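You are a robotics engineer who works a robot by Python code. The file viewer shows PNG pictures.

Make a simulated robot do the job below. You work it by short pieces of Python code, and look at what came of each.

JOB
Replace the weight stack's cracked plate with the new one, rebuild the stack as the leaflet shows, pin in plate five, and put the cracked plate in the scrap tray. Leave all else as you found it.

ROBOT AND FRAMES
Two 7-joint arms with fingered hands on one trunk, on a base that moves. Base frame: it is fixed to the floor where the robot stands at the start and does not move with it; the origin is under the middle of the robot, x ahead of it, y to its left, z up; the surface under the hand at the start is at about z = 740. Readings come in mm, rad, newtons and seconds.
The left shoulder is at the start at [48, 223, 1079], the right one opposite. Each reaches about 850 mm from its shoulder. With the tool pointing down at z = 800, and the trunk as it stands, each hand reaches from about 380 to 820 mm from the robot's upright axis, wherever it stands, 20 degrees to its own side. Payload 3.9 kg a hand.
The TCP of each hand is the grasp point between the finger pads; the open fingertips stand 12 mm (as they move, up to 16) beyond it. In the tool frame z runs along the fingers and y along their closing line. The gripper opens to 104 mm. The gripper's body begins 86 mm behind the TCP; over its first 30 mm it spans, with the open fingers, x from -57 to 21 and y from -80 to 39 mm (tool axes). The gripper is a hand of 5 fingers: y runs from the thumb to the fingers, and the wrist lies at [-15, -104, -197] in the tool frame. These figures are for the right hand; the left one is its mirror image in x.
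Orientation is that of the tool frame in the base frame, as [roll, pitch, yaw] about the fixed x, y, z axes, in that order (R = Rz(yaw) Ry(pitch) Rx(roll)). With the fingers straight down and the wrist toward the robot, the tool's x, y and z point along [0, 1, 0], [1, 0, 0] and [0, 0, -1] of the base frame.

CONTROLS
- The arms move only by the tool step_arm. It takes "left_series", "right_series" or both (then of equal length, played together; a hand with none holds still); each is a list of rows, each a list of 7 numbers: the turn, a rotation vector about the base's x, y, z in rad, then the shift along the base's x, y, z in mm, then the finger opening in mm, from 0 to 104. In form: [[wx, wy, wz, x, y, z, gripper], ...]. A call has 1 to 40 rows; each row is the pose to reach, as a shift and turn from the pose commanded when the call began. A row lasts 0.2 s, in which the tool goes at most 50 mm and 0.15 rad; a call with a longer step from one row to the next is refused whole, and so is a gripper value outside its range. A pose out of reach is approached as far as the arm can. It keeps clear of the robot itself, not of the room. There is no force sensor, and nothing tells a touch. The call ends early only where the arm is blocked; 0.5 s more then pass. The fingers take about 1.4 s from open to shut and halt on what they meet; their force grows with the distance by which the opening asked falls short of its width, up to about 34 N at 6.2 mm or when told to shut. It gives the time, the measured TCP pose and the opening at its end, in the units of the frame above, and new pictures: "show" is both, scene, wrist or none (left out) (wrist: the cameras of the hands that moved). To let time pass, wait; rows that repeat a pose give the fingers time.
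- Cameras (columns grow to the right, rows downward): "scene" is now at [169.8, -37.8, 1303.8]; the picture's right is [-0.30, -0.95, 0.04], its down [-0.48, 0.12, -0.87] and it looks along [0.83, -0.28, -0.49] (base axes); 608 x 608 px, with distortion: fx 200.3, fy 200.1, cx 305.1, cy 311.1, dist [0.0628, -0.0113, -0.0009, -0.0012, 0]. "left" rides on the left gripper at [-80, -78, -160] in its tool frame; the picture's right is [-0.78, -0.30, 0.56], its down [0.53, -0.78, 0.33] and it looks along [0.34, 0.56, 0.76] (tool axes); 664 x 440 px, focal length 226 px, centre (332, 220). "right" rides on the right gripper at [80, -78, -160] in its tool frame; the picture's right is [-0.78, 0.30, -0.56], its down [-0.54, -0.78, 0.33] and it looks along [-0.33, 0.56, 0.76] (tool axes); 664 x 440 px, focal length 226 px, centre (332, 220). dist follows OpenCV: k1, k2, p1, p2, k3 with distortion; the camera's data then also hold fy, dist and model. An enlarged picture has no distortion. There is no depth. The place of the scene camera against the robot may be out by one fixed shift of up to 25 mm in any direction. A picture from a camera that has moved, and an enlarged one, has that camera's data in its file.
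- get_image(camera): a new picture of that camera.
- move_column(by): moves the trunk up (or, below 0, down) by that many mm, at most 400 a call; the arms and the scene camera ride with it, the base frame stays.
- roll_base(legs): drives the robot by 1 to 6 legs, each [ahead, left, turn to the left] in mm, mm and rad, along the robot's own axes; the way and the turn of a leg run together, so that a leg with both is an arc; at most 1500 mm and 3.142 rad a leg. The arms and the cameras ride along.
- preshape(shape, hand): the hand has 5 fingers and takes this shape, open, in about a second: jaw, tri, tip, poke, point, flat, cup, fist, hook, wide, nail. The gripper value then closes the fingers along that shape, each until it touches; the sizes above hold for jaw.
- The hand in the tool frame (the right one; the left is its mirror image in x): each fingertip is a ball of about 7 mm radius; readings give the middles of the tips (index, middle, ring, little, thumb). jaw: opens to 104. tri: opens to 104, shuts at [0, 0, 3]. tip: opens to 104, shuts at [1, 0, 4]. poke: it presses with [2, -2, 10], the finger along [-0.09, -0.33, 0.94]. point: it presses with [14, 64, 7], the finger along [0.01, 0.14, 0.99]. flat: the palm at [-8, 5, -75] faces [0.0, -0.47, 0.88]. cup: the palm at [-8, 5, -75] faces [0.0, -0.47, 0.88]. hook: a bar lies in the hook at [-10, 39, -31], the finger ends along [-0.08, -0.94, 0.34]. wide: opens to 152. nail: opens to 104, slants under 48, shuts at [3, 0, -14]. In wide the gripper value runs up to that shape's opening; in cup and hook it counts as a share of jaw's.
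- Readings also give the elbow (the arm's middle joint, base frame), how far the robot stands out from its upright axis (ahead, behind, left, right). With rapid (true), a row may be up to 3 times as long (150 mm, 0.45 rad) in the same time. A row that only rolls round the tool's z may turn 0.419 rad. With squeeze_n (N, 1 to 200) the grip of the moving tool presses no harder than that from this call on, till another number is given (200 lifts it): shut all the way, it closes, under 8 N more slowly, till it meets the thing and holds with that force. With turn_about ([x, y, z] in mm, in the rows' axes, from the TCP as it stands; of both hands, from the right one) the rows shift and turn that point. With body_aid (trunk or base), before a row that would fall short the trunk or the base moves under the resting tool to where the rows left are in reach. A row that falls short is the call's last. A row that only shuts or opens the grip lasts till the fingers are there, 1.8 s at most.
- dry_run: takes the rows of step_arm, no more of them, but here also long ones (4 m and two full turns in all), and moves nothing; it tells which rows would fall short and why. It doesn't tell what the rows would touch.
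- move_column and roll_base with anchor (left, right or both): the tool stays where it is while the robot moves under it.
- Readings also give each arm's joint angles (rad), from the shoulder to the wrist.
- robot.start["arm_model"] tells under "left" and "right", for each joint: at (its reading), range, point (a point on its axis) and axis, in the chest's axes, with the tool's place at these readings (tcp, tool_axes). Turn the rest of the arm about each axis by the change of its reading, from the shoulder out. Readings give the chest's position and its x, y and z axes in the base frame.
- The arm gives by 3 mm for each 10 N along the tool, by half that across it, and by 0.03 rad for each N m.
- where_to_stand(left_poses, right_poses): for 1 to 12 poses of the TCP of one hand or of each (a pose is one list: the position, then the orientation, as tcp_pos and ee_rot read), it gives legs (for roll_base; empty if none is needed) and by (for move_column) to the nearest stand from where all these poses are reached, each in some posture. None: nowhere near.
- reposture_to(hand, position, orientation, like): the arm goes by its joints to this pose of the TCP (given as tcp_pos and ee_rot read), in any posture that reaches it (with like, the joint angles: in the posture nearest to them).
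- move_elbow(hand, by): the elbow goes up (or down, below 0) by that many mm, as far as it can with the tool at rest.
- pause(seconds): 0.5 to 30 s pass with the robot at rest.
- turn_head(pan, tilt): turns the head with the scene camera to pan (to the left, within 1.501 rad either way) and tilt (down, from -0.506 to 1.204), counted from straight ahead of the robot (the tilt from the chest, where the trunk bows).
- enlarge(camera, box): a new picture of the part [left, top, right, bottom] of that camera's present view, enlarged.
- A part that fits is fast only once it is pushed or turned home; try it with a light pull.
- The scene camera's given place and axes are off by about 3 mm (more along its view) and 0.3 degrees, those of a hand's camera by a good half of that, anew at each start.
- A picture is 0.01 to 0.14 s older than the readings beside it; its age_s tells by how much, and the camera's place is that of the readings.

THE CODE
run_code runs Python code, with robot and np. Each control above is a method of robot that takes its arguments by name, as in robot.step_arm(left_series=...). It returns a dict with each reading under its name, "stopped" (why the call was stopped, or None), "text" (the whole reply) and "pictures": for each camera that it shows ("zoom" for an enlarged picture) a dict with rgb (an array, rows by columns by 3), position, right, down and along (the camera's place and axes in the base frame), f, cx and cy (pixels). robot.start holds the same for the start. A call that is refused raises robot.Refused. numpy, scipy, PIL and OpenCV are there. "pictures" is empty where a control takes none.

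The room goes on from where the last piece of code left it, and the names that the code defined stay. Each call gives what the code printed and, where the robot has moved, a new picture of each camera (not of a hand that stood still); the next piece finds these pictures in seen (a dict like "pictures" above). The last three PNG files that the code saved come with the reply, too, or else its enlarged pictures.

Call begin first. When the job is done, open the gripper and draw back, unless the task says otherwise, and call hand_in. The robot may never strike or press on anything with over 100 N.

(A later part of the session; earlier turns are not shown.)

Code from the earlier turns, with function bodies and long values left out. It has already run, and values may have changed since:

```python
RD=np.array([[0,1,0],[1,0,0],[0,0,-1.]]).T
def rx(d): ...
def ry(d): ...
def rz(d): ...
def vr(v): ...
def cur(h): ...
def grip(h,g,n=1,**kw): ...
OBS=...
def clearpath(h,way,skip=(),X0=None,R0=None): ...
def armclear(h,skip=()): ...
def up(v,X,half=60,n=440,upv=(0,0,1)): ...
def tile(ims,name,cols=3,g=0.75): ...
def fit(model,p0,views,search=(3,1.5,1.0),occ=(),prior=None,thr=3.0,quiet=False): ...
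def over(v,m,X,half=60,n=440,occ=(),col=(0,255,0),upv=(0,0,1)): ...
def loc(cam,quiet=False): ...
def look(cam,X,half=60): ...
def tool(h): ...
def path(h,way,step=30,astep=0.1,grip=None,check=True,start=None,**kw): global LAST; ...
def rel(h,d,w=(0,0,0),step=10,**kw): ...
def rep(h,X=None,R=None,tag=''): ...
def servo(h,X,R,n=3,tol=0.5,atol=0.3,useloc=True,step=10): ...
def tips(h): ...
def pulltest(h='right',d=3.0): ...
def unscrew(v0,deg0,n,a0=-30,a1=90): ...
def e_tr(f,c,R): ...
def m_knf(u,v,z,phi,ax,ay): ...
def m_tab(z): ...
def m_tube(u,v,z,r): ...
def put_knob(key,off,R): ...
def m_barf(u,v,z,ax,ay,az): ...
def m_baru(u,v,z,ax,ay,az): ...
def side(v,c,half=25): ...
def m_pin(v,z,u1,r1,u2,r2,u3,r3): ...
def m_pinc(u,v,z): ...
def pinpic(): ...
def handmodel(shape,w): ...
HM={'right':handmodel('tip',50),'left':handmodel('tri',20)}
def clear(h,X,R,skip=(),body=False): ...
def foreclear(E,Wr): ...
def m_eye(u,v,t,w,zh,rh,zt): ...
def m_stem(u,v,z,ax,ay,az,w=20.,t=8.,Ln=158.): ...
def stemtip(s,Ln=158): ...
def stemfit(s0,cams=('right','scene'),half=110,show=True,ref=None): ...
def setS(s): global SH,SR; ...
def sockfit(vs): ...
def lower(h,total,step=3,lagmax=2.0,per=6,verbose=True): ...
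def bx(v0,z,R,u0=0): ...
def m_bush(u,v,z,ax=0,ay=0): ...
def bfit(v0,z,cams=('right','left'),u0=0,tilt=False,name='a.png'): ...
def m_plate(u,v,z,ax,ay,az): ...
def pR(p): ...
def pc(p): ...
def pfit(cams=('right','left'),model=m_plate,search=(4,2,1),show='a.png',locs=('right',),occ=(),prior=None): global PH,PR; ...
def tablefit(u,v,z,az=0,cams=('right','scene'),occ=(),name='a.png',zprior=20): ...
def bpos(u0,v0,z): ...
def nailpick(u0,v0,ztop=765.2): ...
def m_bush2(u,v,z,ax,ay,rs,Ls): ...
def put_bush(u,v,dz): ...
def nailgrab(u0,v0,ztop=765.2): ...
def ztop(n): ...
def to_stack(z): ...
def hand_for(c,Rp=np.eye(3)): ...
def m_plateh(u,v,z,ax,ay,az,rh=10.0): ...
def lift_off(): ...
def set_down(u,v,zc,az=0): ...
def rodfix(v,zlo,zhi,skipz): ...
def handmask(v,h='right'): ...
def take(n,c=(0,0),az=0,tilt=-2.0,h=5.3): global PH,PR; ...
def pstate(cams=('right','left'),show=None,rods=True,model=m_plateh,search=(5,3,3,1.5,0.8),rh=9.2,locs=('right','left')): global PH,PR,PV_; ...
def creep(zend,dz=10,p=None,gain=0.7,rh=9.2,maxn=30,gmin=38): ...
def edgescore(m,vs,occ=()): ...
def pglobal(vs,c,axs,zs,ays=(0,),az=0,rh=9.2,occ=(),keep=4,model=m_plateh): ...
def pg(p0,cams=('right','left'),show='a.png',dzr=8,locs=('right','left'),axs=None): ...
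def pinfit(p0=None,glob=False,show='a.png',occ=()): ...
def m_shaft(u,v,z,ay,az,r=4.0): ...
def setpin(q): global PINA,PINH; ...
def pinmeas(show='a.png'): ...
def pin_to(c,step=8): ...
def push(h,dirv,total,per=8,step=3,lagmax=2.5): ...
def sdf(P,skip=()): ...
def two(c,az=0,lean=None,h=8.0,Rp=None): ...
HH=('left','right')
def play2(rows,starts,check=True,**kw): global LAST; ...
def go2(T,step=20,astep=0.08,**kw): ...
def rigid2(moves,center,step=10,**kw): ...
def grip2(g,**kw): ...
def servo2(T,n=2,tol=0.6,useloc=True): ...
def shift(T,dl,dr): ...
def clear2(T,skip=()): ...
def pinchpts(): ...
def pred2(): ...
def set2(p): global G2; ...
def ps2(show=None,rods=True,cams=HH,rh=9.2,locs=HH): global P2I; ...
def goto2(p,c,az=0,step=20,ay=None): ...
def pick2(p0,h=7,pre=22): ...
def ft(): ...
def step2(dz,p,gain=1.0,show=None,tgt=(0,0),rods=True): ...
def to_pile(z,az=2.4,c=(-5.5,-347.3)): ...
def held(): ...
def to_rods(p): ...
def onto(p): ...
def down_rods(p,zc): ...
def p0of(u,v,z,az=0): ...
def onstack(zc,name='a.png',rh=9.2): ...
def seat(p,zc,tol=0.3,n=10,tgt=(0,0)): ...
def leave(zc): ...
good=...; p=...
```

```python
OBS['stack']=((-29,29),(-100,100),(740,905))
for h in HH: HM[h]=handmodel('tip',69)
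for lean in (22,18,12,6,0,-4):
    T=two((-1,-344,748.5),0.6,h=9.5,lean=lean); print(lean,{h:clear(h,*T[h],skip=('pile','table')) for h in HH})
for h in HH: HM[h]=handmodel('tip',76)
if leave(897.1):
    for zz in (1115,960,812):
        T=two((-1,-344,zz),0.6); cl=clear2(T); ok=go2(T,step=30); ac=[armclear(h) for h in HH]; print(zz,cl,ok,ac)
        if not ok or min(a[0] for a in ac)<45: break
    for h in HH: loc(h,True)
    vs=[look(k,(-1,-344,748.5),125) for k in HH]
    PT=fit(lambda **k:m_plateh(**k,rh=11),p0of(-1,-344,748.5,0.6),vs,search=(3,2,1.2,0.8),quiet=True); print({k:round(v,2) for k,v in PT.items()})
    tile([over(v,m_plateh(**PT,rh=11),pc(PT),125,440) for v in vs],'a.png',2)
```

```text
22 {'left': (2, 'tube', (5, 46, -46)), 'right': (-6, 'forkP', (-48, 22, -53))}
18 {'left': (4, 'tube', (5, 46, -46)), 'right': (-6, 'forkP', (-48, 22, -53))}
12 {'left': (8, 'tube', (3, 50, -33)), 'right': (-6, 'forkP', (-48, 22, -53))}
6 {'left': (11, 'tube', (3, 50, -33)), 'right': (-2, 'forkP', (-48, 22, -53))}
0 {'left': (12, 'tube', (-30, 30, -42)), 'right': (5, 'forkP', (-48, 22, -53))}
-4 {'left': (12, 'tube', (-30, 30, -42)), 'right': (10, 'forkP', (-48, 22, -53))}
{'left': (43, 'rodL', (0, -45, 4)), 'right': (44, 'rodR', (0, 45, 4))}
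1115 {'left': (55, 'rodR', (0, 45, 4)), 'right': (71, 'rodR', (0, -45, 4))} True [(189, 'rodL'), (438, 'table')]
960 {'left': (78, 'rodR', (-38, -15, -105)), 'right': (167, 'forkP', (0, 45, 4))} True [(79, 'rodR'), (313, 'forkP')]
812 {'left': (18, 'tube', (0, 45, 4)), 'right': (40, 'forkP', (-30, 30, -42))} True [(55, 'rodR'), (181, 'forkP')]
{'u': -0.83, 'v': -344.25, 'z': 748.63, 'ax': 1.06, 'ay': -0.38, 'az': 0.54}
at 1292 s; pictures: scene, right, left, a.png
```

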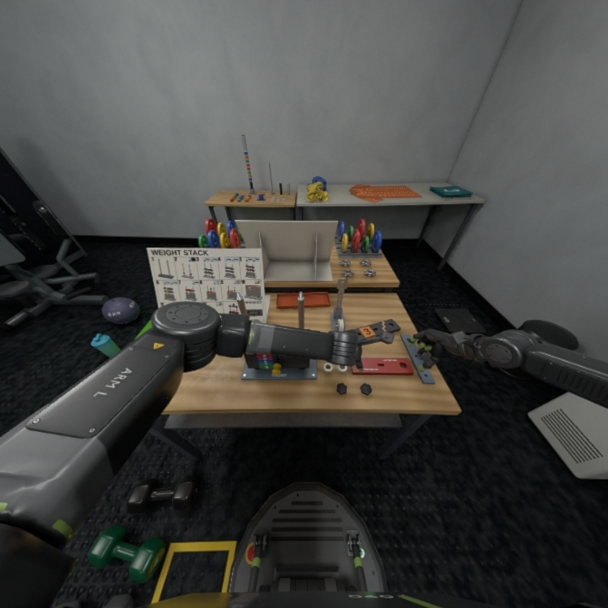

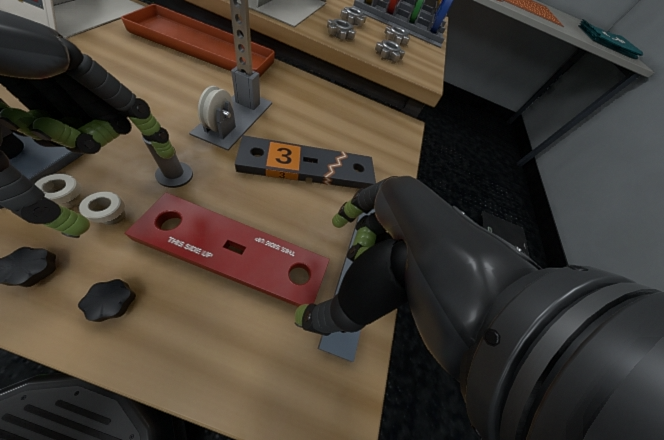

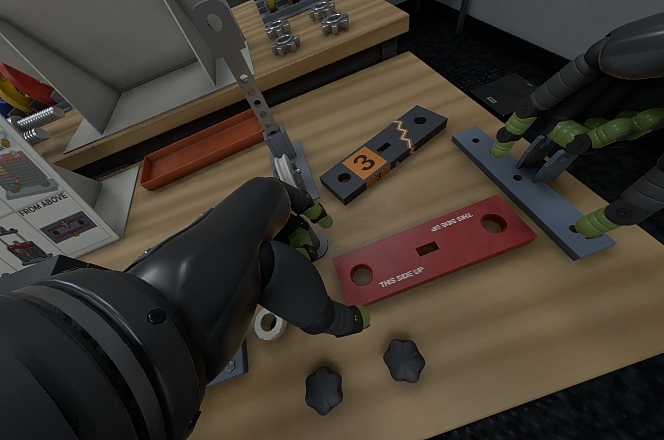

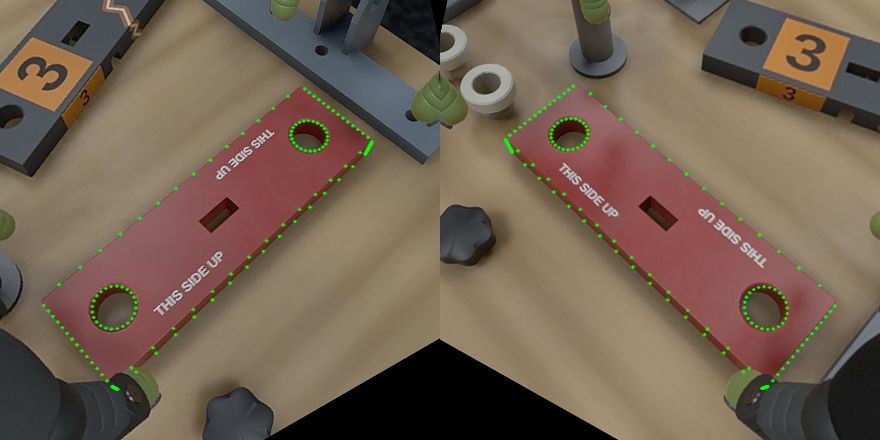

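```python
for h in HH: HM[h]=handmodel('tip',69)
res=[]
for du in (-8,-12,-16,-20,-24):
  for dv in (-10,-5,0,5):
    for az in (0,-3,-6,-9):
        T=two((-1+du,-344+dv,748.5),az,h=9.5); c={h:clear(h,*T[h],skip=('pile','table')) for h in HH}
        res.append((min(c['left'][0],c['right'][0]),du,dv,az,c['left'][:2],c['right'][:2]))
for r in sorted(res,reverse=True)[:10]: print(r)
```

```text
(9, -12, -5, -6, (9, 'bR'), (11, 'barP'))
(9, -20, -5, -9, (9, 'bR'), (9, 'barP'))
(8, -12, 0, -3, (8, 'tube'), (9, 'forkP'))
(8, -16, 5, 0, (8, 'bR'), (8, 'forkP'))
(8, -16, 5, -3, (8, 'tube'), (14, 'forkP'))
(8, -16, 0, -3, (8, 'bR'), (13, 'forkP'))
(8, -16, 0, -6, (8, 'bR'), (16, 'barP'))
(8, -16, 0, -9, (8, 'tube'), (14, 'barP'))
(8, -16, -5, -3, (8, 'bR'), (11, 'forkP'))
(8, -16, -5, -6, (8, 'bR'), (11, 'barP'))
at 1292 s; pictures: none, as the robot has not moved
```

```python
x,r=tool('left'); way=[((-20,-240,1000),r),((-40,-200,1110),r)]; print(clearpath('left',way)); path('left',way,step=30); print(armclear('left'))
Rg=rz(0.55)@RD; Xg=np.array([-0.9,-344.2,754.0])
way=[(Xg+[0,-20,70],Rg),(Xg+[0,0,25],Rg)]; print(clearpath('right',way)); path('right',way,step=20)
servo('right',Xg+[0,0,20],Rg,n=1,tol=1); path('right',[(Xg,Rg)],step=7); servo('right',Xg,Rg,n=1,tol=1)
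print(grip('right',0,squeeze_n=28))
path('right',[((-16,-347,755.0),rz(-4.8)@RD)],step=3,astep=0.02); rep('right')
rel('right',(0,0,-1)); print(grip('right',72)); rel('right',(0,0,50),step=12)
loc('right',True); PT,vs=tablefit(-16,-347,748.5,-4.5,zprior=0.1)
```

```text
(25, 'tube', (0, 42, 4))
(195, 'rodL')
(12, 'pile', (0, -42, 4))
servo1 right at [  -1.4 -344.7  773.1] err [-0.5 -0.5 -0.9] rot [0.2, 0.11, -0.09] grip 75.9
servo1 right at [  -3.1 -345.9  753.7] err [-2.2 -1.7 -0.3] rot [-0.16, 0.05, -0.11] grip 75.9
48.2
 right at [ -15.3 -344.1  754.9]  rot [-0.03, 0.22, -4.27] grip 46.4
73.0
{'u': -15.0, 'v': -342.92, 'z': 750.6, 'ax': 0.0, 'ay': 0.0, 'az': -2.89} n 141 med 0.23 inl 0.80
at 1306 s; pictures: scene, right, left, a.png
```

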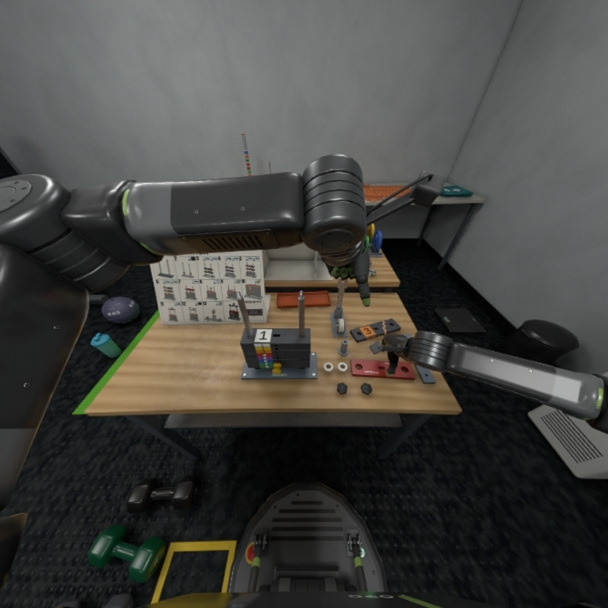

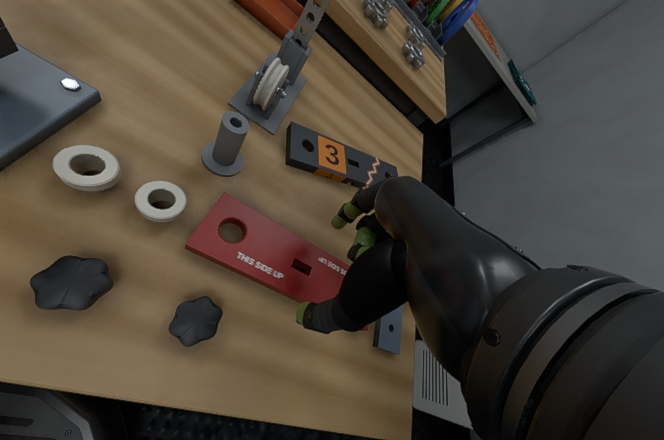

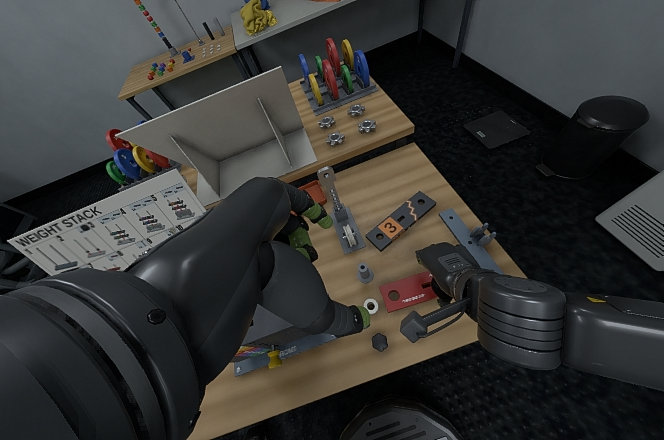

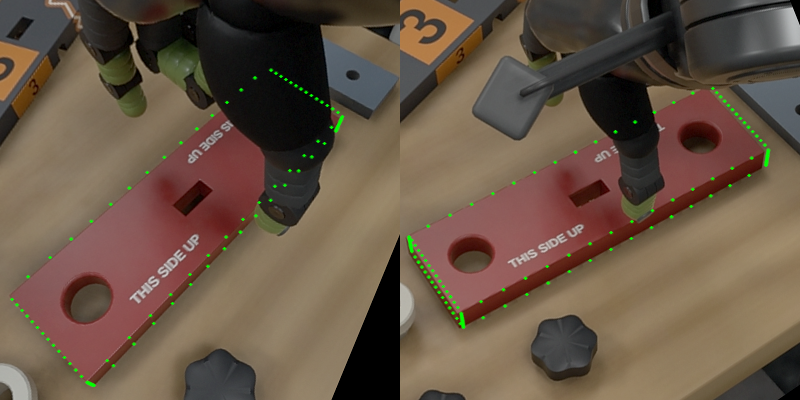

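```python
T=two((-15,-343,830),-2.9)
x,r=tool('right'); path('right',[(T['right'][0],T['right'][1])],step=20)
x,r=tool('left'); way=[((-15,-250,1050),T['left'][1]),T['left']]; print(clearpath('left',way)); path('left',way,step=30); print(armclear('left'))
print(grip2(69))
T=two((-15,-343,790),-2.9); print(clear2(T)); go2(T,step=15)
for h in HH: loc(h,True)
vs=[look(k,(-15,-343,748.5),125) for k in HH]
PT=fit(lambda **k:m_plateh(**k,rh=11),p0of(-14.5,-343,748.5,-2.9),vs,search=(3,2,1.2,0.8),quiet=True,prior=dict(ax=.05,ay=.05)); print({k:round(v,2) for k,v in PT.items()})
tile([over(v,m_plateh(**PT,rh=11),pc(PT),125,440) for v in vs],'a.png',2)
T=two(pc(PT),PT['az'],h=9.5); print({h:clear(h,*T[h],skip=('pile','table')) for h in HH})
```

```text
(36, 'tube', (0, 42, 4))
(56, 'rodR')
(None, 68.2, 69.8)
{'left': (17, 'tube', (2, 48, -22)), 'right': (24, 'forkP', (-30, 30, -42))}
{'u': -14.44, 'v': -342.02, 'z': 749.93, 'ax': 0.93, 'ay': -0.01, 'az': -2.84}
{'left': (8, 'tube', (5, 46, -46)), 'right': (11, 'forkP', (-30, 30, -42))}
at 1313 s; pictures: scene, right, left, a.png
```

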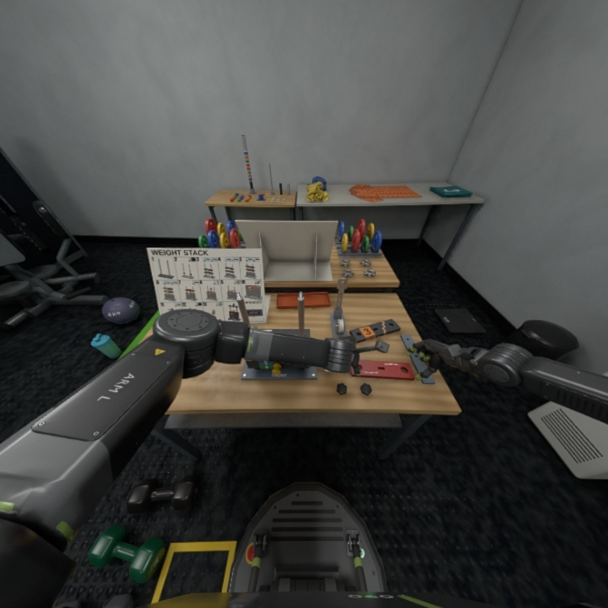

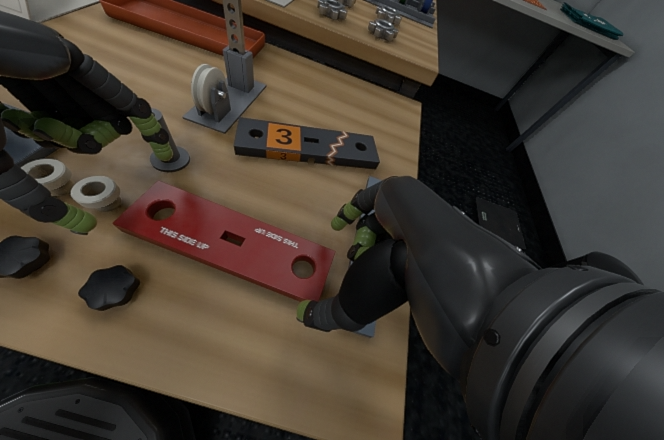

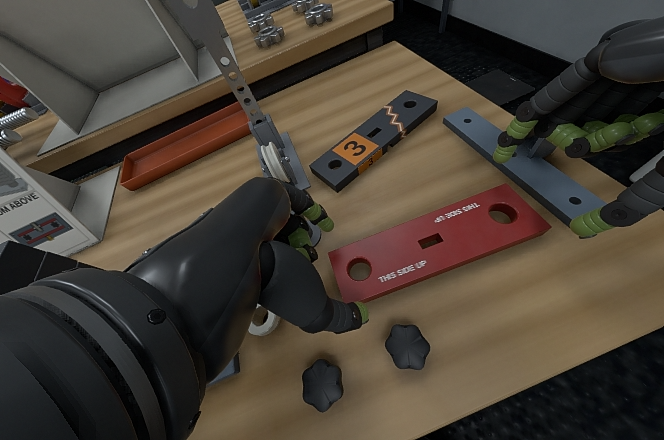

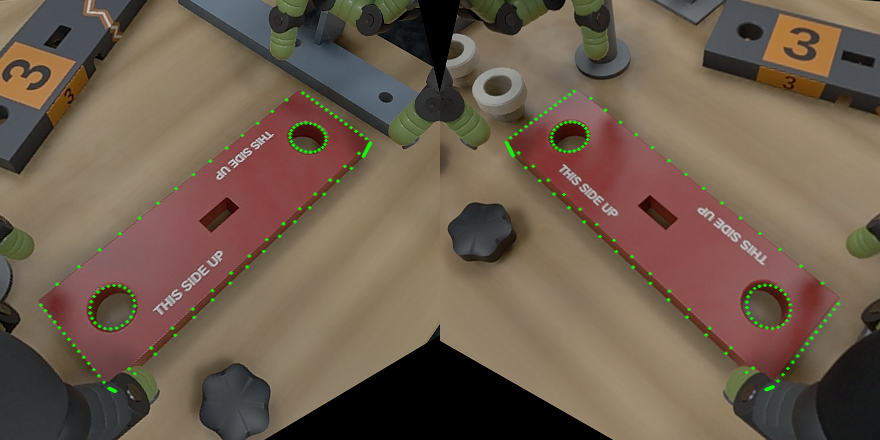

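```python
RH=11
mt=lambda **k:m_plateh(**k,rh=11)
T=two(pc(PT),Rp=pR(PT),h=10)
u8=np.array([0,0,8.]); go2(shift(T,u8,u8),step=10); servo2(shift(T,u8,u8),n=1,tol=1.0)
vs=[look(k,pc(PT),125) for k in HH]
PT=fit(mt,PT,vs,search=(3,2,1.2,0.8),quiet=True); print({k:round(v,2) for k,v in PT.items()})
T=two(pc(PT),Rp=pR(PT),h=9.3); go2(T,step=3); servo2(T,n=1,tol=0.8); print([armclear(h) for h in HH])
print(grip2(0,squeeze_n=28))
for h in HH: loc(h,True)
set2(PT); p=ps2(rods=False,rh=11); ft()
ok=rigid2([((0,0,20),(0,0,0))],pc(p),step=5); p=ps2(show='a.png',rods=False,rh=11); ft()
```

```text
servo2 {'left': array([-0.5, -2.2, -0.4]), 'right': array([ 0.9, -0.6,  0.9])} {'left': array([ 0.2, -0.2,  0.3]), 'right': array([-0.3,  0.1,  0.1])}
{'u': -14.08, 'v': -340.74, 'z': 749.13, 'ax': -0.58, 'ay': 0.35, 'az': -3.49}
servo2 {'left': array([0.4, 0.8, 0.9]), 'right': array([ 0.6, -1.7,  0.4])} {'left': array([0.1, 0.2, 0. ]), 'right': array([-0.1, -0.2, -0.1])}
[(39, 'stack'), (139, 'table')]
(None, 48.3, 50.3)
t1319 [ -13.5 -343.   748.7] [-0.6 -0.2 -4.2] score 5612 dev 1.6 pinch [-0.8 92.2  1.4] [  1.2 -92.7   0.8] 48.3 50.3
   tips [[[-5.6, 31.6, 3.8], [-1.5, -33.2, 3.4]], [[9.5, 33.2, 5.1], [3.7, -33.1, 2.8]]]
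t1320 [ -14.4 -340.9  766.3] [ 0.2  0.1 -4.3] score 4967 dev 1.5 pinch [-0.5 90.   3.3] [  1.9 -91.1   1.9] 46.5 45.3
   tips [[[-4.8, 32.4, 3.5], [-3.0, -35.0, 2.7]], [[5.2, 32.0, 3.5], [0.7, -33.4, 3.9]]]
at 1320 s; pictures: scene, right, left, a.png
```

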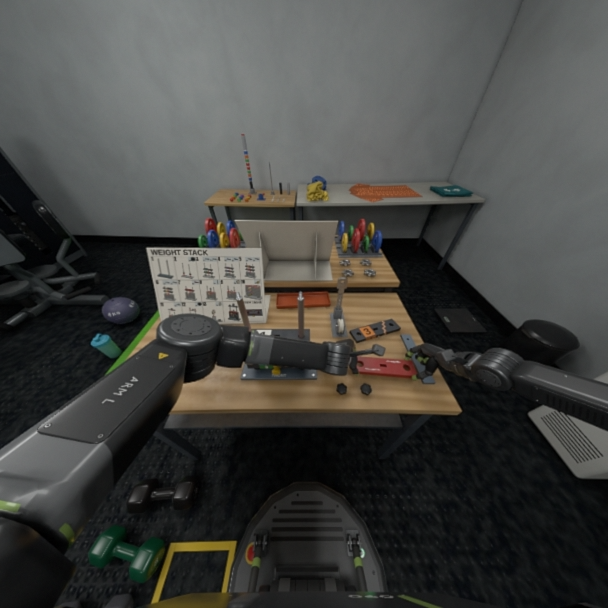

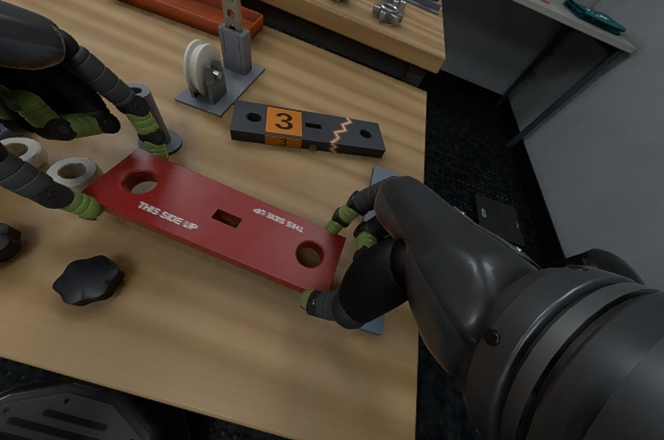

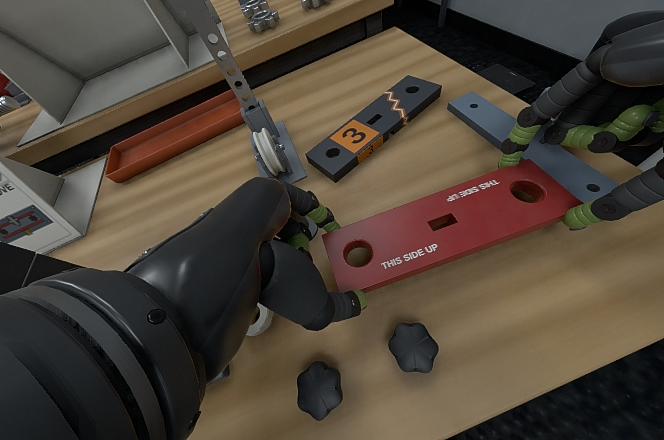

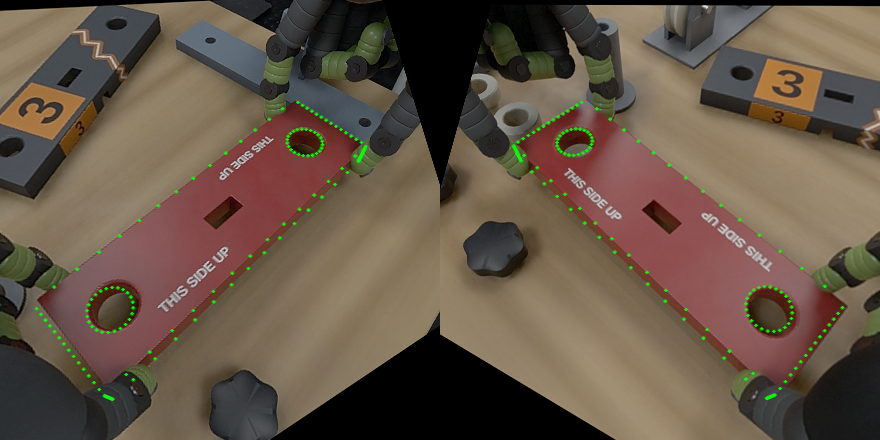

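```python
ims=[]
for h in HH:
    loc(h); v=look(h,pc(p),125)
    q=fit(mt,p,[v],search=(5,3,2,1.2,0.8),quiet=True); s=edgescore(mt(**q),[v],[])
    print(h,{k:round(x,2) for k,x in q.items()},s,'tips rel',((tips(h)[[0,4]]-pc(q))@pR(q)), 'tool-reading',tool(h)[0]-cur(h)[0])
    ims.append(over(v,mt(**q),pc(q),125,600))
tile(ims,'a.png',2)
```

```text
loc left n 4 e 9.00 sd [1. 1. 1.] tcp [  -8.1 -249.8  773.2] vs reading [-0.8  0.2 -0.2]
left {'u': -14.4, 'v': -341.34, 'z': 766.33, 'ax': 0.45, 'ay': 0.24, 'az': -4.22} 2499.6052 tips rel [[ 32.   86.6   4.6]
 [-35.4  87.3   5. ]] tool-reading [-0.8  0.2 -0.2]
loc right n 4 e 9.00 sd [1. 1. 1.] tcp [ -19.4 -433.2  771.3] vs reading [-0.3  0.4 -0.4]
right {'u': -14.72, 'v': -342.76, 'z': 766.64, 'ax': 1.07, 'ay': 0.17, 'az': -3.92} 2761.3384 tips rel [[ 33.4 -83.9   4.8]
 [-31.9 -89.    3. ]] tool-reading [-0.3  0.4 -0.4]
at 1320 s; pictures: a.png
```

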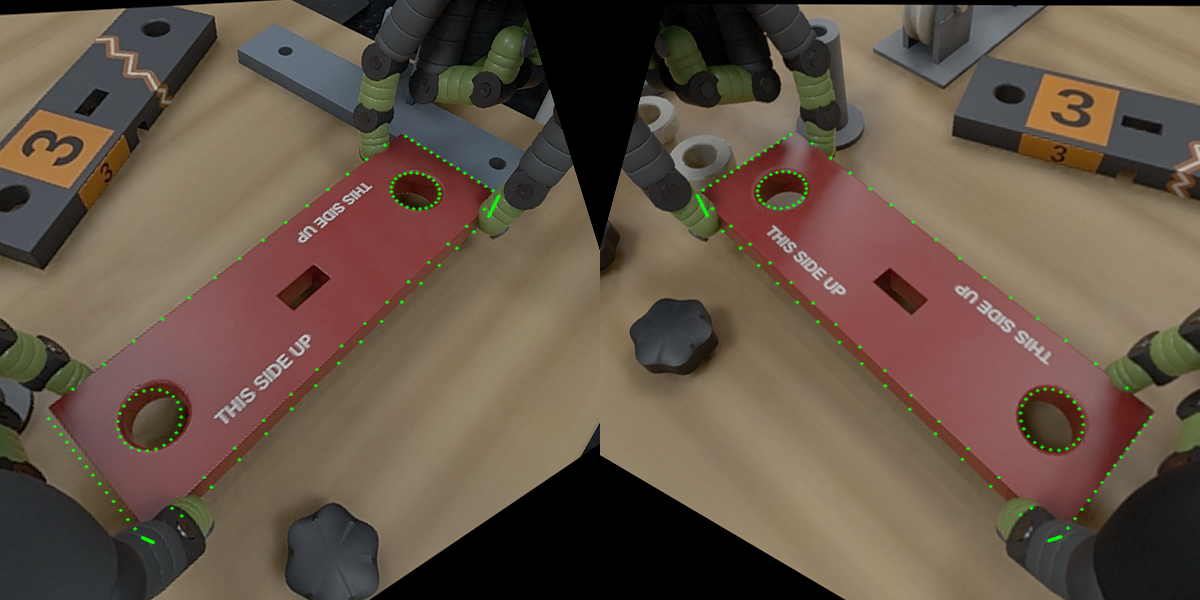

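```python
vs=[look(h,pc(p),125) for h in HH]
for dz in (0,2,4):
    q0=dict(p); q0['z']+=dz; q0['rh']=11.
    q=fit(m_plateh,q0,vs,search=(2,1.2,0.8),quiet=True); print(dz,{k:round(x,2) for k,x in q.items()},edgescore(m_plateh(**q),vs,[]))
tile([over(v,m_plateh(**q),pc(q),125,600) for v in vs],'a.png',2)
```

```text
0 {'u': -14.44, 'v': -340.85, 'z': 766.33, 'ax': 0.14, 'ay': 0.13, 'az': -4.26, 'rh': 10.96} 4973.2686
2 {'u': -14.44, 'v': -340.91, 'z': 766.32, 'ax': 0.17, 'ay': 0.12, 'az': -4.24, 'rh': 10.99} 4980.74
4 {'u': -15.5, 'v': -341.14, 'z': 770.09, 'ax': 0.88, 'ay': 0.3, 'az': -3.93, 'rh': 10.52} 4153.236
at 1320 s; pictures: a.png
```

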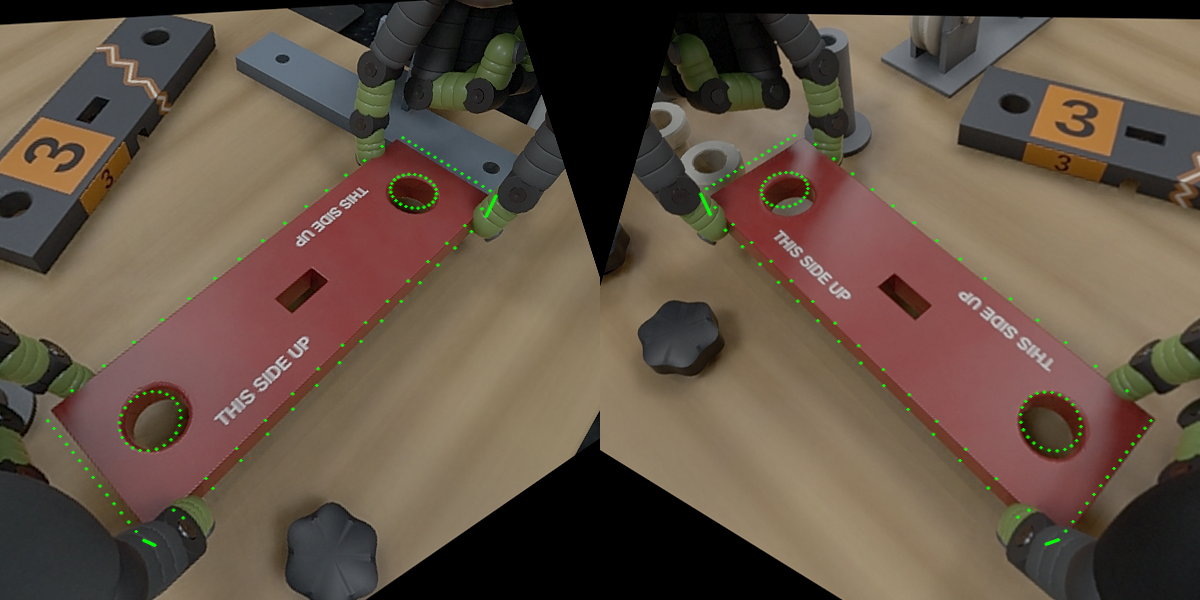

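```python
def m_top(u,v,z,ax,ay,az,rh=11.):
    R=rz(az)@ry(ay)@rx(ax); c=np.array([u,v,z])
    return m_plateh(u,v,z,ax,ay,az,rh)
rng=np.random.default_rng(1); ims=[]; QQ={}
for h,v in zip(HH,vs):
    out=[]
    for i in range(16):
        q0={k:p[k]+rng.normal()*s for k,s in zip(('u','v','z','ax','ay','az'),(1,2.5,2.5,1.2,1,0.4))}
        q=fit(mt,q0,[v],search=(2.5,1.5,0.8),quiet=True); out.append((float(edgescore(mt(**q),[v],[])),q))
    out.sort(key=lambda o:-o[0])
    for s,q in out[:3]: print(h,round(s),{k:round(x,1) for k,x in q.items()})
    q=out[0][1]; QQ[h]=q; print('  tips rel',((tips(h)[[0,4]]-pc(q))@pR(q)))
    ims.append(over(v,mt(**q),pc(q),125,600))
tile(ims,'a.png',2)
```

```text
left 2711 {'u': -14.5, 'v': -344.3, 'z': 766.0, 'ax': 2.0, 'ay': -0.1, 'az': -3.7}
left 2587 {'u': -14.6, 'v': -340.9, 'z': 767.2, 'ax': 0.7, 'ay': 0.3, 'az': -4.2}
left 2586 {'u': -14.6, 'v': -340.8, 'z': 767.1, 'ax': 0.7, 'ay': 0.3, 'az': -4.1}
  tips rel [[ 32.6  89.3   2.2]
 [-34.8  90.7   3. ]]
right 2749 {'u': -14.7, 'v': -342.8, 'z': 766.6, 'ax': 1.1, 'ay': -0.1, 'az': -3.9}
right 2729 {'u': -14.1, 'v': -343.5, 'z': 764.4, 'ax': 3.0, 'ay': -0.3, 'az': -3.5}
right 2725 {'u': -14.1, 'v': -343.6, 'z': 764.4, 'ax': 3.0, 'ay': -0.4, 'az': -3.5}
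  tips rel [[ 33.4 -83.9   4.7]
 [-31.9 -88.9   3.2]]
at 1320 s; pictures: a.png
```

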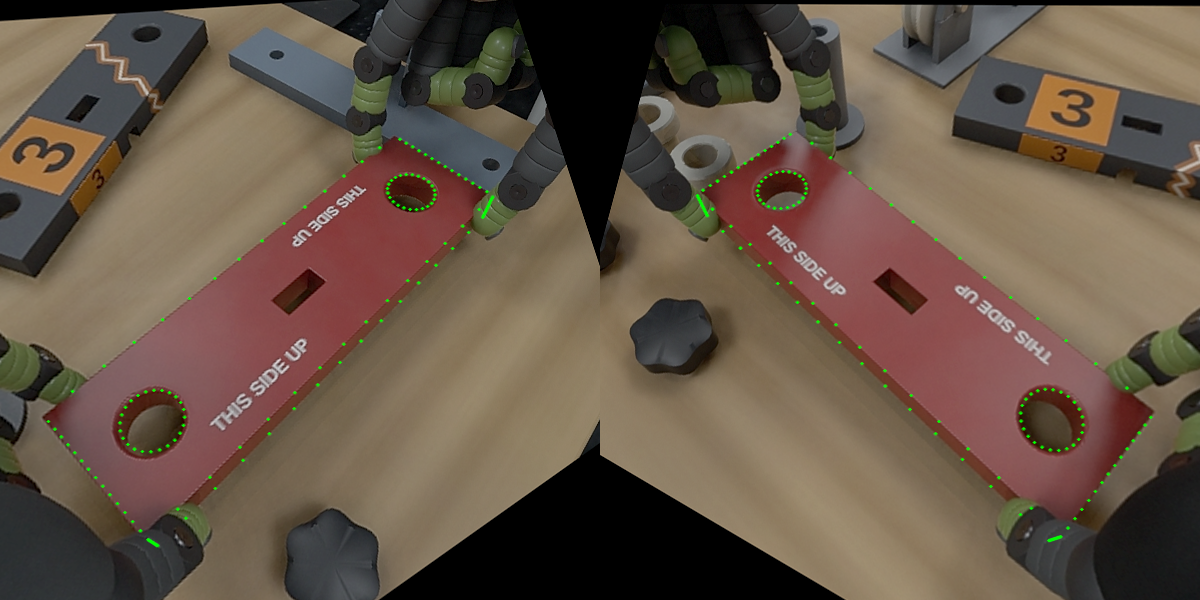

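```python
v3=vs+[look('scene',pc(p),125)]
out=[]
for ay in (-9,-6,-3,0,3,6):
  for ax in (0,1.5):
    q0=dict(p,ay=ay,ax=ax,v=-343,rh=11.5)
    q=fit(m_plateh,q0,vs,search=(2.5,1.5,0.8),quiet=True); out.append((float(edgescore(m_plateh(**q),vs,[])),q))
out.sort(key=lambda o:-o[0])
for s,q in out[:6]: print(round(s),{k:round(x,1) for k,x in q.items()})
ims=[]
for k,h in(('left','right'),('right','left'),('scene','right')):
    X=tips(h)[[0,4]].mean(0); v=look(k,X,45); ims.append(up(v,X,45,450))
for k in HH:
    X=tips(k)[4]+[15,0,0]; v=look(k,X,40); ims.append(up(v,X,40,450))
ims.append(over(v3[2],m_plateh(**out[0][1]),pc(p),125,450))
tile(ims,'a.png',3)
```

```text
5732 {'u': -14.6, 'v': -343.0, 'z': 766.3, 'ax': 1.4, 'ay': 0.1, 'az': -3.9, 'rh': 12.2}
5732 {'u': -14.6, 'v': -343.0, 'z': 766.3, 'ax': 1.4, 'ay': 0.1, 'az': -3.9, 'rh': 12.2}
5731 {'u': -14.6, 'v': -343.0, 'z': 766.3, 'ax': 1.4, 'ay': 0.1, 'az': -3.9, 'rh': 12.2}
5731 {'u': -14.6, 'v': -343.0, 'z': 766.3, 'ax': 1.4, 'ay': 0.0, 'az': -3.9, 'rh': 12.2}
5730 {'u': -14.6, 'v': -343.0, 'z': 766.3, 'ax': 1.4, 'ay': 0.1, 'az': -3.9, 'rh': 12.2}
5729 {'u': -14.6, 'v': -342.9, 'z': 766.3, 'ax': 1.4, 'ay': 0.1, 'az': -3.9, 'rh': 12.2}
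at 1320 s; pictures: a.png
```

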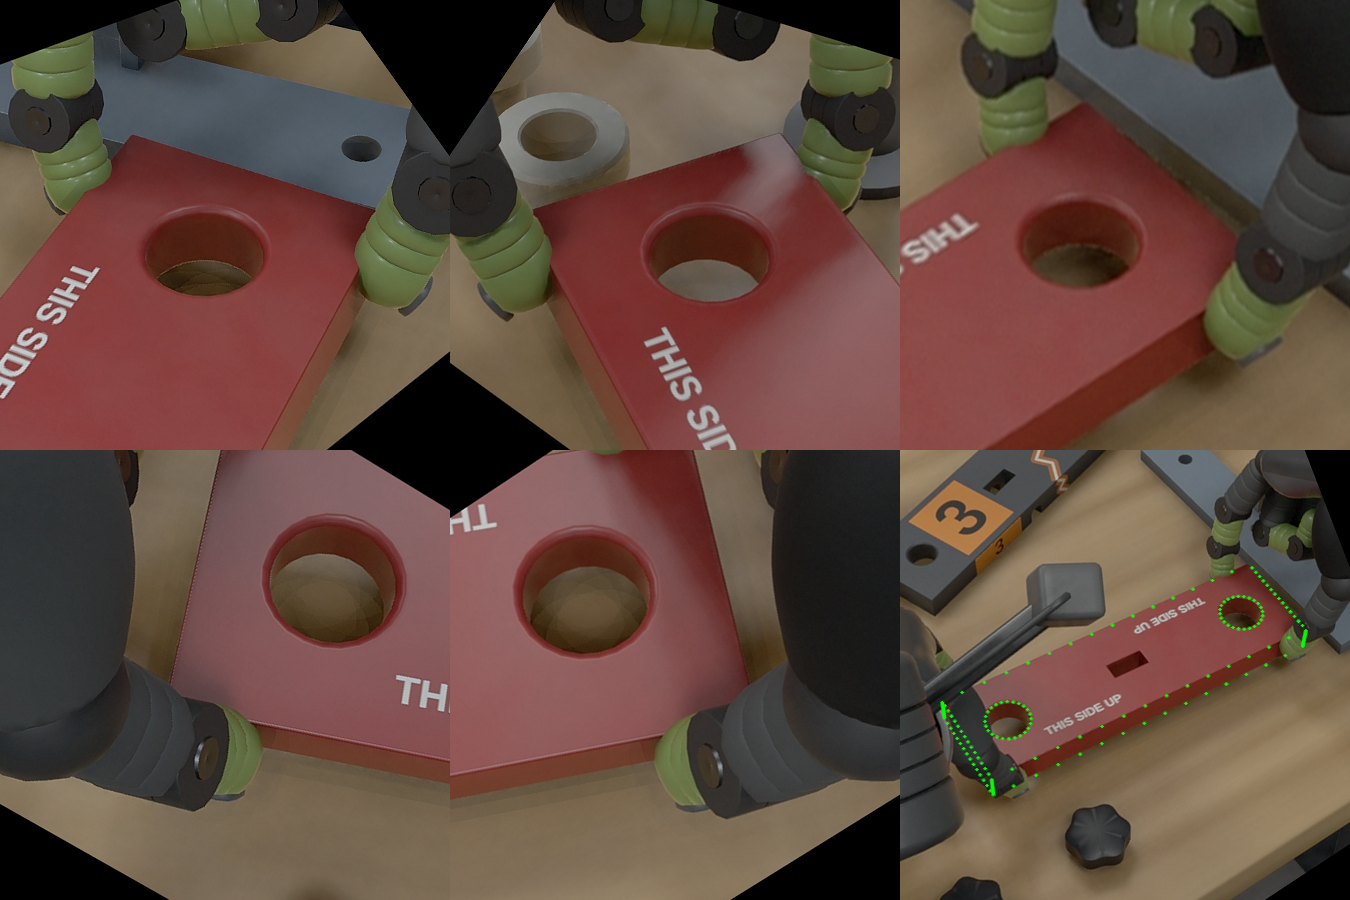

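```python
RH=12.2; mt=lambda **k:m_plateh(**k,rh=RH)
q=dict(out[0][1]); q.pop('rh'); p=q; set2(p)
goto2(p,(-15,-343,752),-3.9,step=5); p=ps2(rods=False,rh=RH)
goto2(p,(-15,-343,748.0),-3.9,step=2); p=ps2(rods=False,rh=RH); ft()
print(grip2(69))
vs=[look(k,pc(p),125) for k in HH]
PT=fit(mt,p,vs,search=(3,2,1.2,0.8),quiet=True); print({k:round(v,2) for k,v in PT.items()},edgescore(mt(**PT),vs,[]))
for h in HH: print(h,(tips(h)[[0,4]]-pc(PT))@pR(PT))
T=two(pc(PT),Rp=pR(PT),h=8.6); go2(T,step=2); 
for i in range(3):
    vs=[look(k,pc(PT),125) for k in HH]; PT=fit(mt,PT,vs,search=(2,1.2,0.8),quiet=True)
    hs={h:((pinchpts()[h]-pc(PT))@pR(PT)) for h in HH}; print(hs)
    if max(hs[h][2] for h in HH)<1.1 and max(abs(abs(hs[h][1])-89) for h in HH)<1.5: break
    go2(two(pc(PT),Rp=pR(PT),h=8.6),step=2)
tile([over(v,mt(**PT),pc(PT),125,440) for v in vs],'a.png',2)
```

```text
t1321 [ -15.2 -343.4  751.9] [-0.2 -0.1 -4.2] score 5683 dev 1.1 pinch [ 0.4 92.   1.4] [  1.5 -86.7   3.8] 47.0 43.6
t1322 [ -13.8 -342.7  748.7] [-0.1 -0.2 -4.3] score 4834 dev 0.5 pinch [ 1. 92.  1.] [  2.  -86.8   3.7] 46.8 43.6
   tips [[[-4.8, 32.4, 3.5], [-4.4, -34.3, 2.8]], [[-0.4, 32.0, 4.1], [-0.3, -33.9, 3.5]]]
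(None, 72.2, 70.3)
{'u': -14.48, 'v': -343.1, 'z': 748.07, 'ax': 0.31, 'ay': 0.61, 'az': -3.41} 6340.7715
left [[ 41.1  91.1   1.5]
 [-42.5  91.3   1.8]]
right [[ 43.1 -85.1   6. ]
 [-41.9 -86.6   6.7]]
{'left': array([-1.2, 89.4,  0.9]), 'right': array([ -0.9, -90.6,   0.6])}
{'left': array([ 0.2, 89.6,  1.4]), 'right': array([ -0.2, -88.6,   0. ])}
{'left': array([-0.4, 89. ,  1.9]), 'right': array([ -0.4, -87.9,   0.9])}
at 1327 s; pictures: scene, right, left, a.png
```

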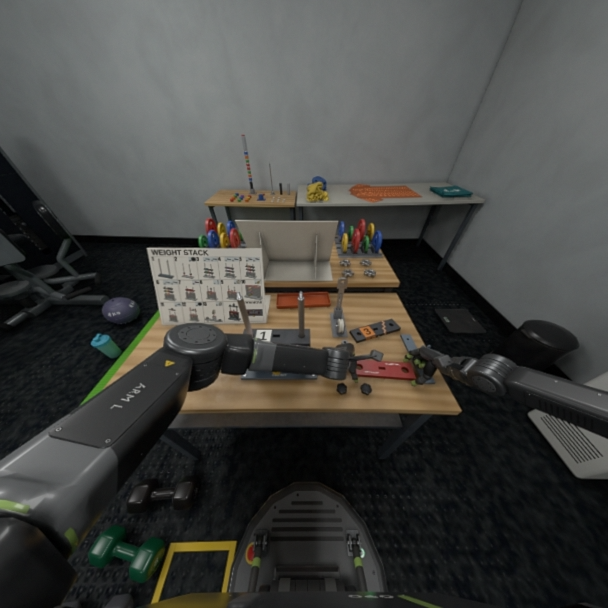

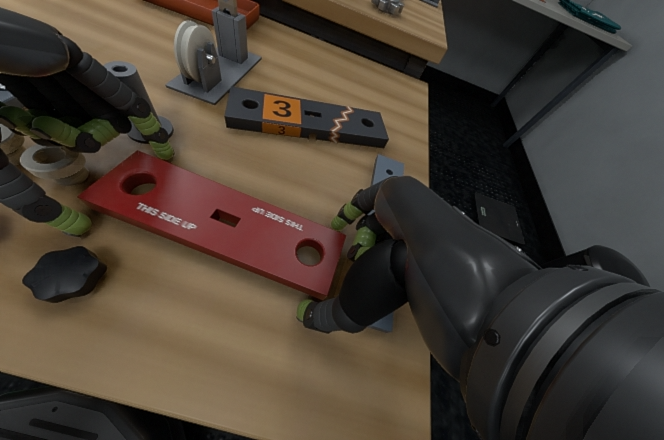

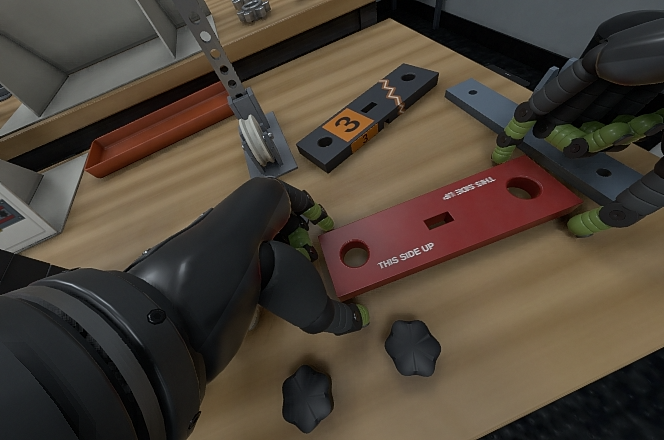

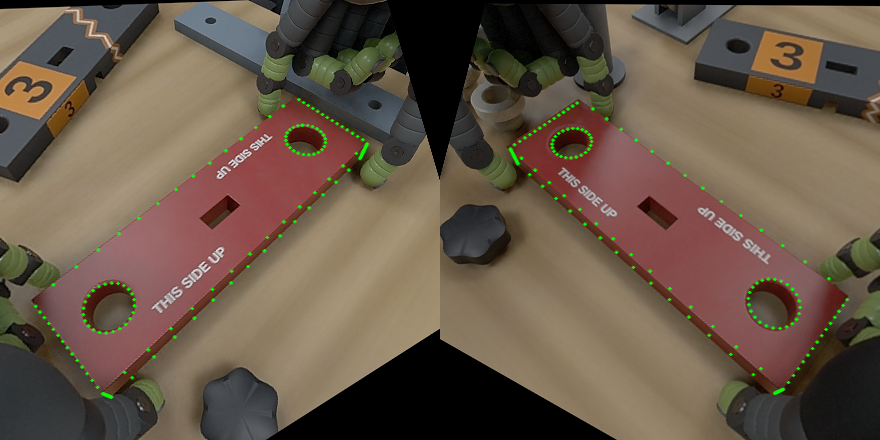

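```python
print(grip2(0,squeeze_n=12)); ft()
print(grip2(0,squeeze_n=28)); ft()
set2(PT); p=ps2(rods=False,rh=RH)
ok=rigid2([((0,0,20),(0,0,0))],pc(p),step=5); p=ps2(show='a.png',rods=False,rh=RH); ft()
for h in HH: print(h,(tips(h)[[0,4]]-pc(p))@pR(p))
```

```text
(None, 51.9, 52.2)
   tips [[[0.4, 33.5, 4.0], [0.0, -35.2, 3.2]], [[-0.1, 32.7, 4.1], [1.0, -34.1, 2.3]]]
(None, 45.6, 45.3)
   tips [[[0.4, 33.5, 4.0], [2.8, -32.4, 2.8]], [[-2.7, 32.9, 3.7], [-1.1, -32.9, 2.9]]]
t1330 [ -14.8 -343.   749.7] [-0.3 -0.3 -4. ] score 5162 dev 1.6 pinch [ 1.  83.5 -0.1] [  0.9 -88.9   0.7] 45.6 45.3
t1331 [ -15.3 -343.5  762.2] [-0.8  0.5 -2.9] score 5323 dev 1.9 pinch [ 0.3 87.1  1.7] [ -0.5 -88.8   2. ] 45.2 44.8
   tips [[[-0.2, 32.2, 3.0], [1.0, -33.4, 2.7]], [[-1.5, 33.1, 4.2], [-1.1, -32.9, 2.9]]]
left [[ 32.5  86.2   2.4]
 [-33.1  89.3   2. ]]
right [[ 32.6 -90.3   1.2]
 [-33.4 -89.9   2.1]]
at 1331 s; pictures: scene, right, left, a.png
```

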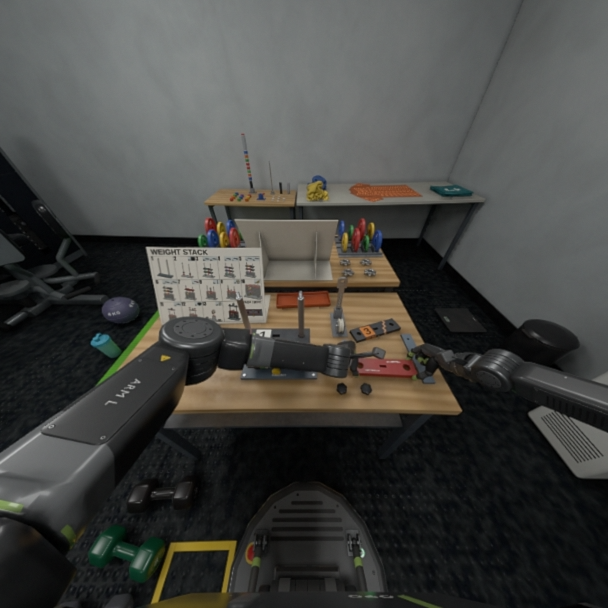

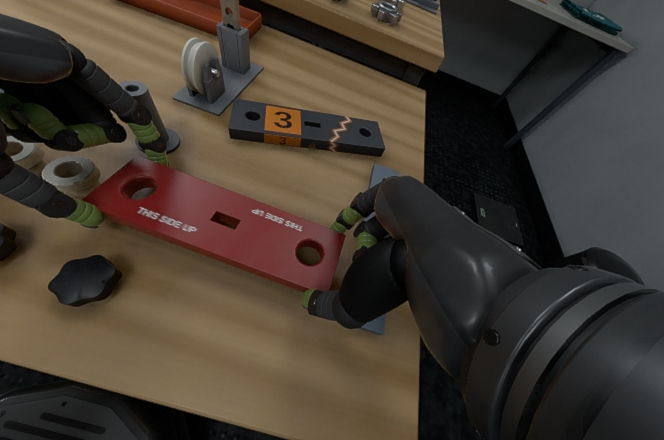

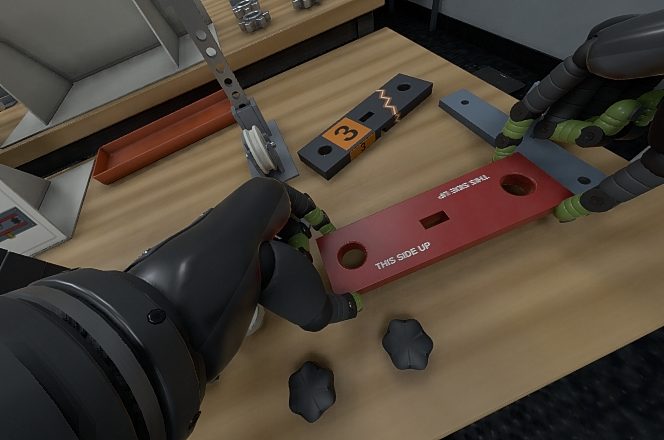

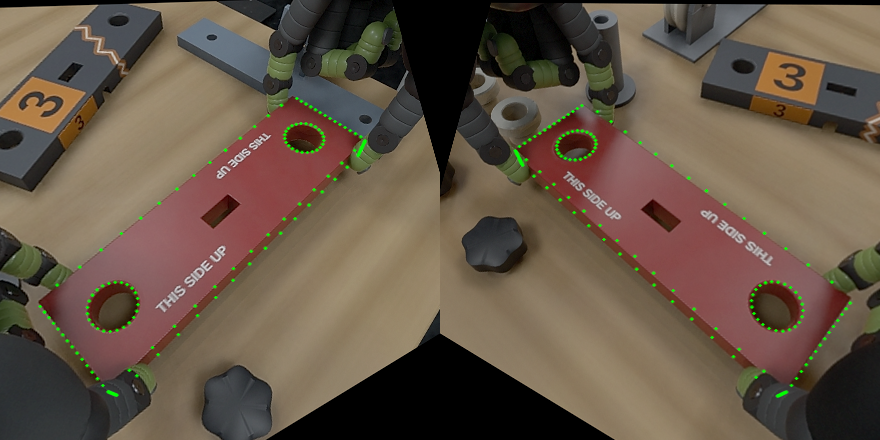

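```python
ps2.__defaults__=(None,True,HH,RH,HH); OBS.pop('pile',None)
ok=goto2(p,(-15,-344,830),-3,step=15); p=ps2(rods=False)
p,good=to_rods(p); print(good); ft()
if good and max(abs(p['u']),abs(p['v']))<4:
    p=ps2(); p,good=onto(p); print(good); ft()
```

```text
t1333 [ -14.9 -343.8  831.5] [ 0.4  0.8 -3.1] score 5699 dev 0.7 pinch [ 0.7 87.5  1.1] [  0.3 -87.7   1.3] 45.2 44.8
t1334 [  -6.  -347.6  897.8] [-0.7  0.7 -0. ] score 5849 dev 0.7 pinch [-0.1 87.6  2.7] [  1.  -89.3   1.1] 44.7 44.8
t1337 [  -6.3 -339.3 1111.9] [0.  0.3 0.2] score 5981 dev 0.3 pinch [ 0.3 88.2  2.6] [  0.3 -90.2   1.9] 44.6 45.3
t1340 [   2.4    2.5 1106.3] [ 0.1  0.4 -0.2] score 5873 dev 0.5 pinch [-0.1 88.3  3. ] [ -0.1 -90.2   2.5] 44.7 44.9
t1341 [   0.4   -0.7 1083.2] [-0.3  0.  -0.2] score 5796 dev 0.2 pinch [ 0.1 88.3  2.9] [  0.2 -90.2   2.1] 44.7 44.9
True
   tips [[[0.0, 31.8, 3.6], [-1.8, -34.0, 2.9]], [[-1.1, 33.0, 4.4], [-0.3, -33.0, 3.7]]]
t1341 [   0.4   -0.5 1083.3] [-0.4  0.1 -0.2] score 5790 dev 0.2 pinch [ 0.1 88.1  2.8] [  0.2 -90.4   1.9] 44.7 44.9
t1342 [  -0.5   -0.4 1062.4] [0.6 0.3 0. ] score 5793 dev 0.3 pinch [ 0.3 88.6  2.9] [  0.1 -90.2   2.3] 44.7 44.9
t1343 [  -0.1    0.9 1061.7] [-0.1 -0.2  0. ] score 5872 dev 0.3 pinch [-0.  88.3  2.9] [ -0.1 -90.5   2.5] 44.7 44.9
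t1344 [   0.1    0.1 1062.1] [-0.1 -0.2 -0.1] score 5877 dev 0.2 pinch [ 0.  88.1  3.2] [  0.1 -90.5   2.5] 44.7 44.9
t1345 [  -0.7    0.  1051. ] [ 0.1 -0.2 -0.2] score 5898 dev 0.3 pinch [ 0. 88.  3.] [  0.2 -90.4   2.1] 44.7 44.9
True
   tips [[[0.0, 31.8, 3.6], [-1.8, -34.0, 2.9]], [[-1.1, 33.0, 4.4], [-0.3, -33.0, 3.7]]]
at 1345 s; pictures: scene, right, left, a.png
```

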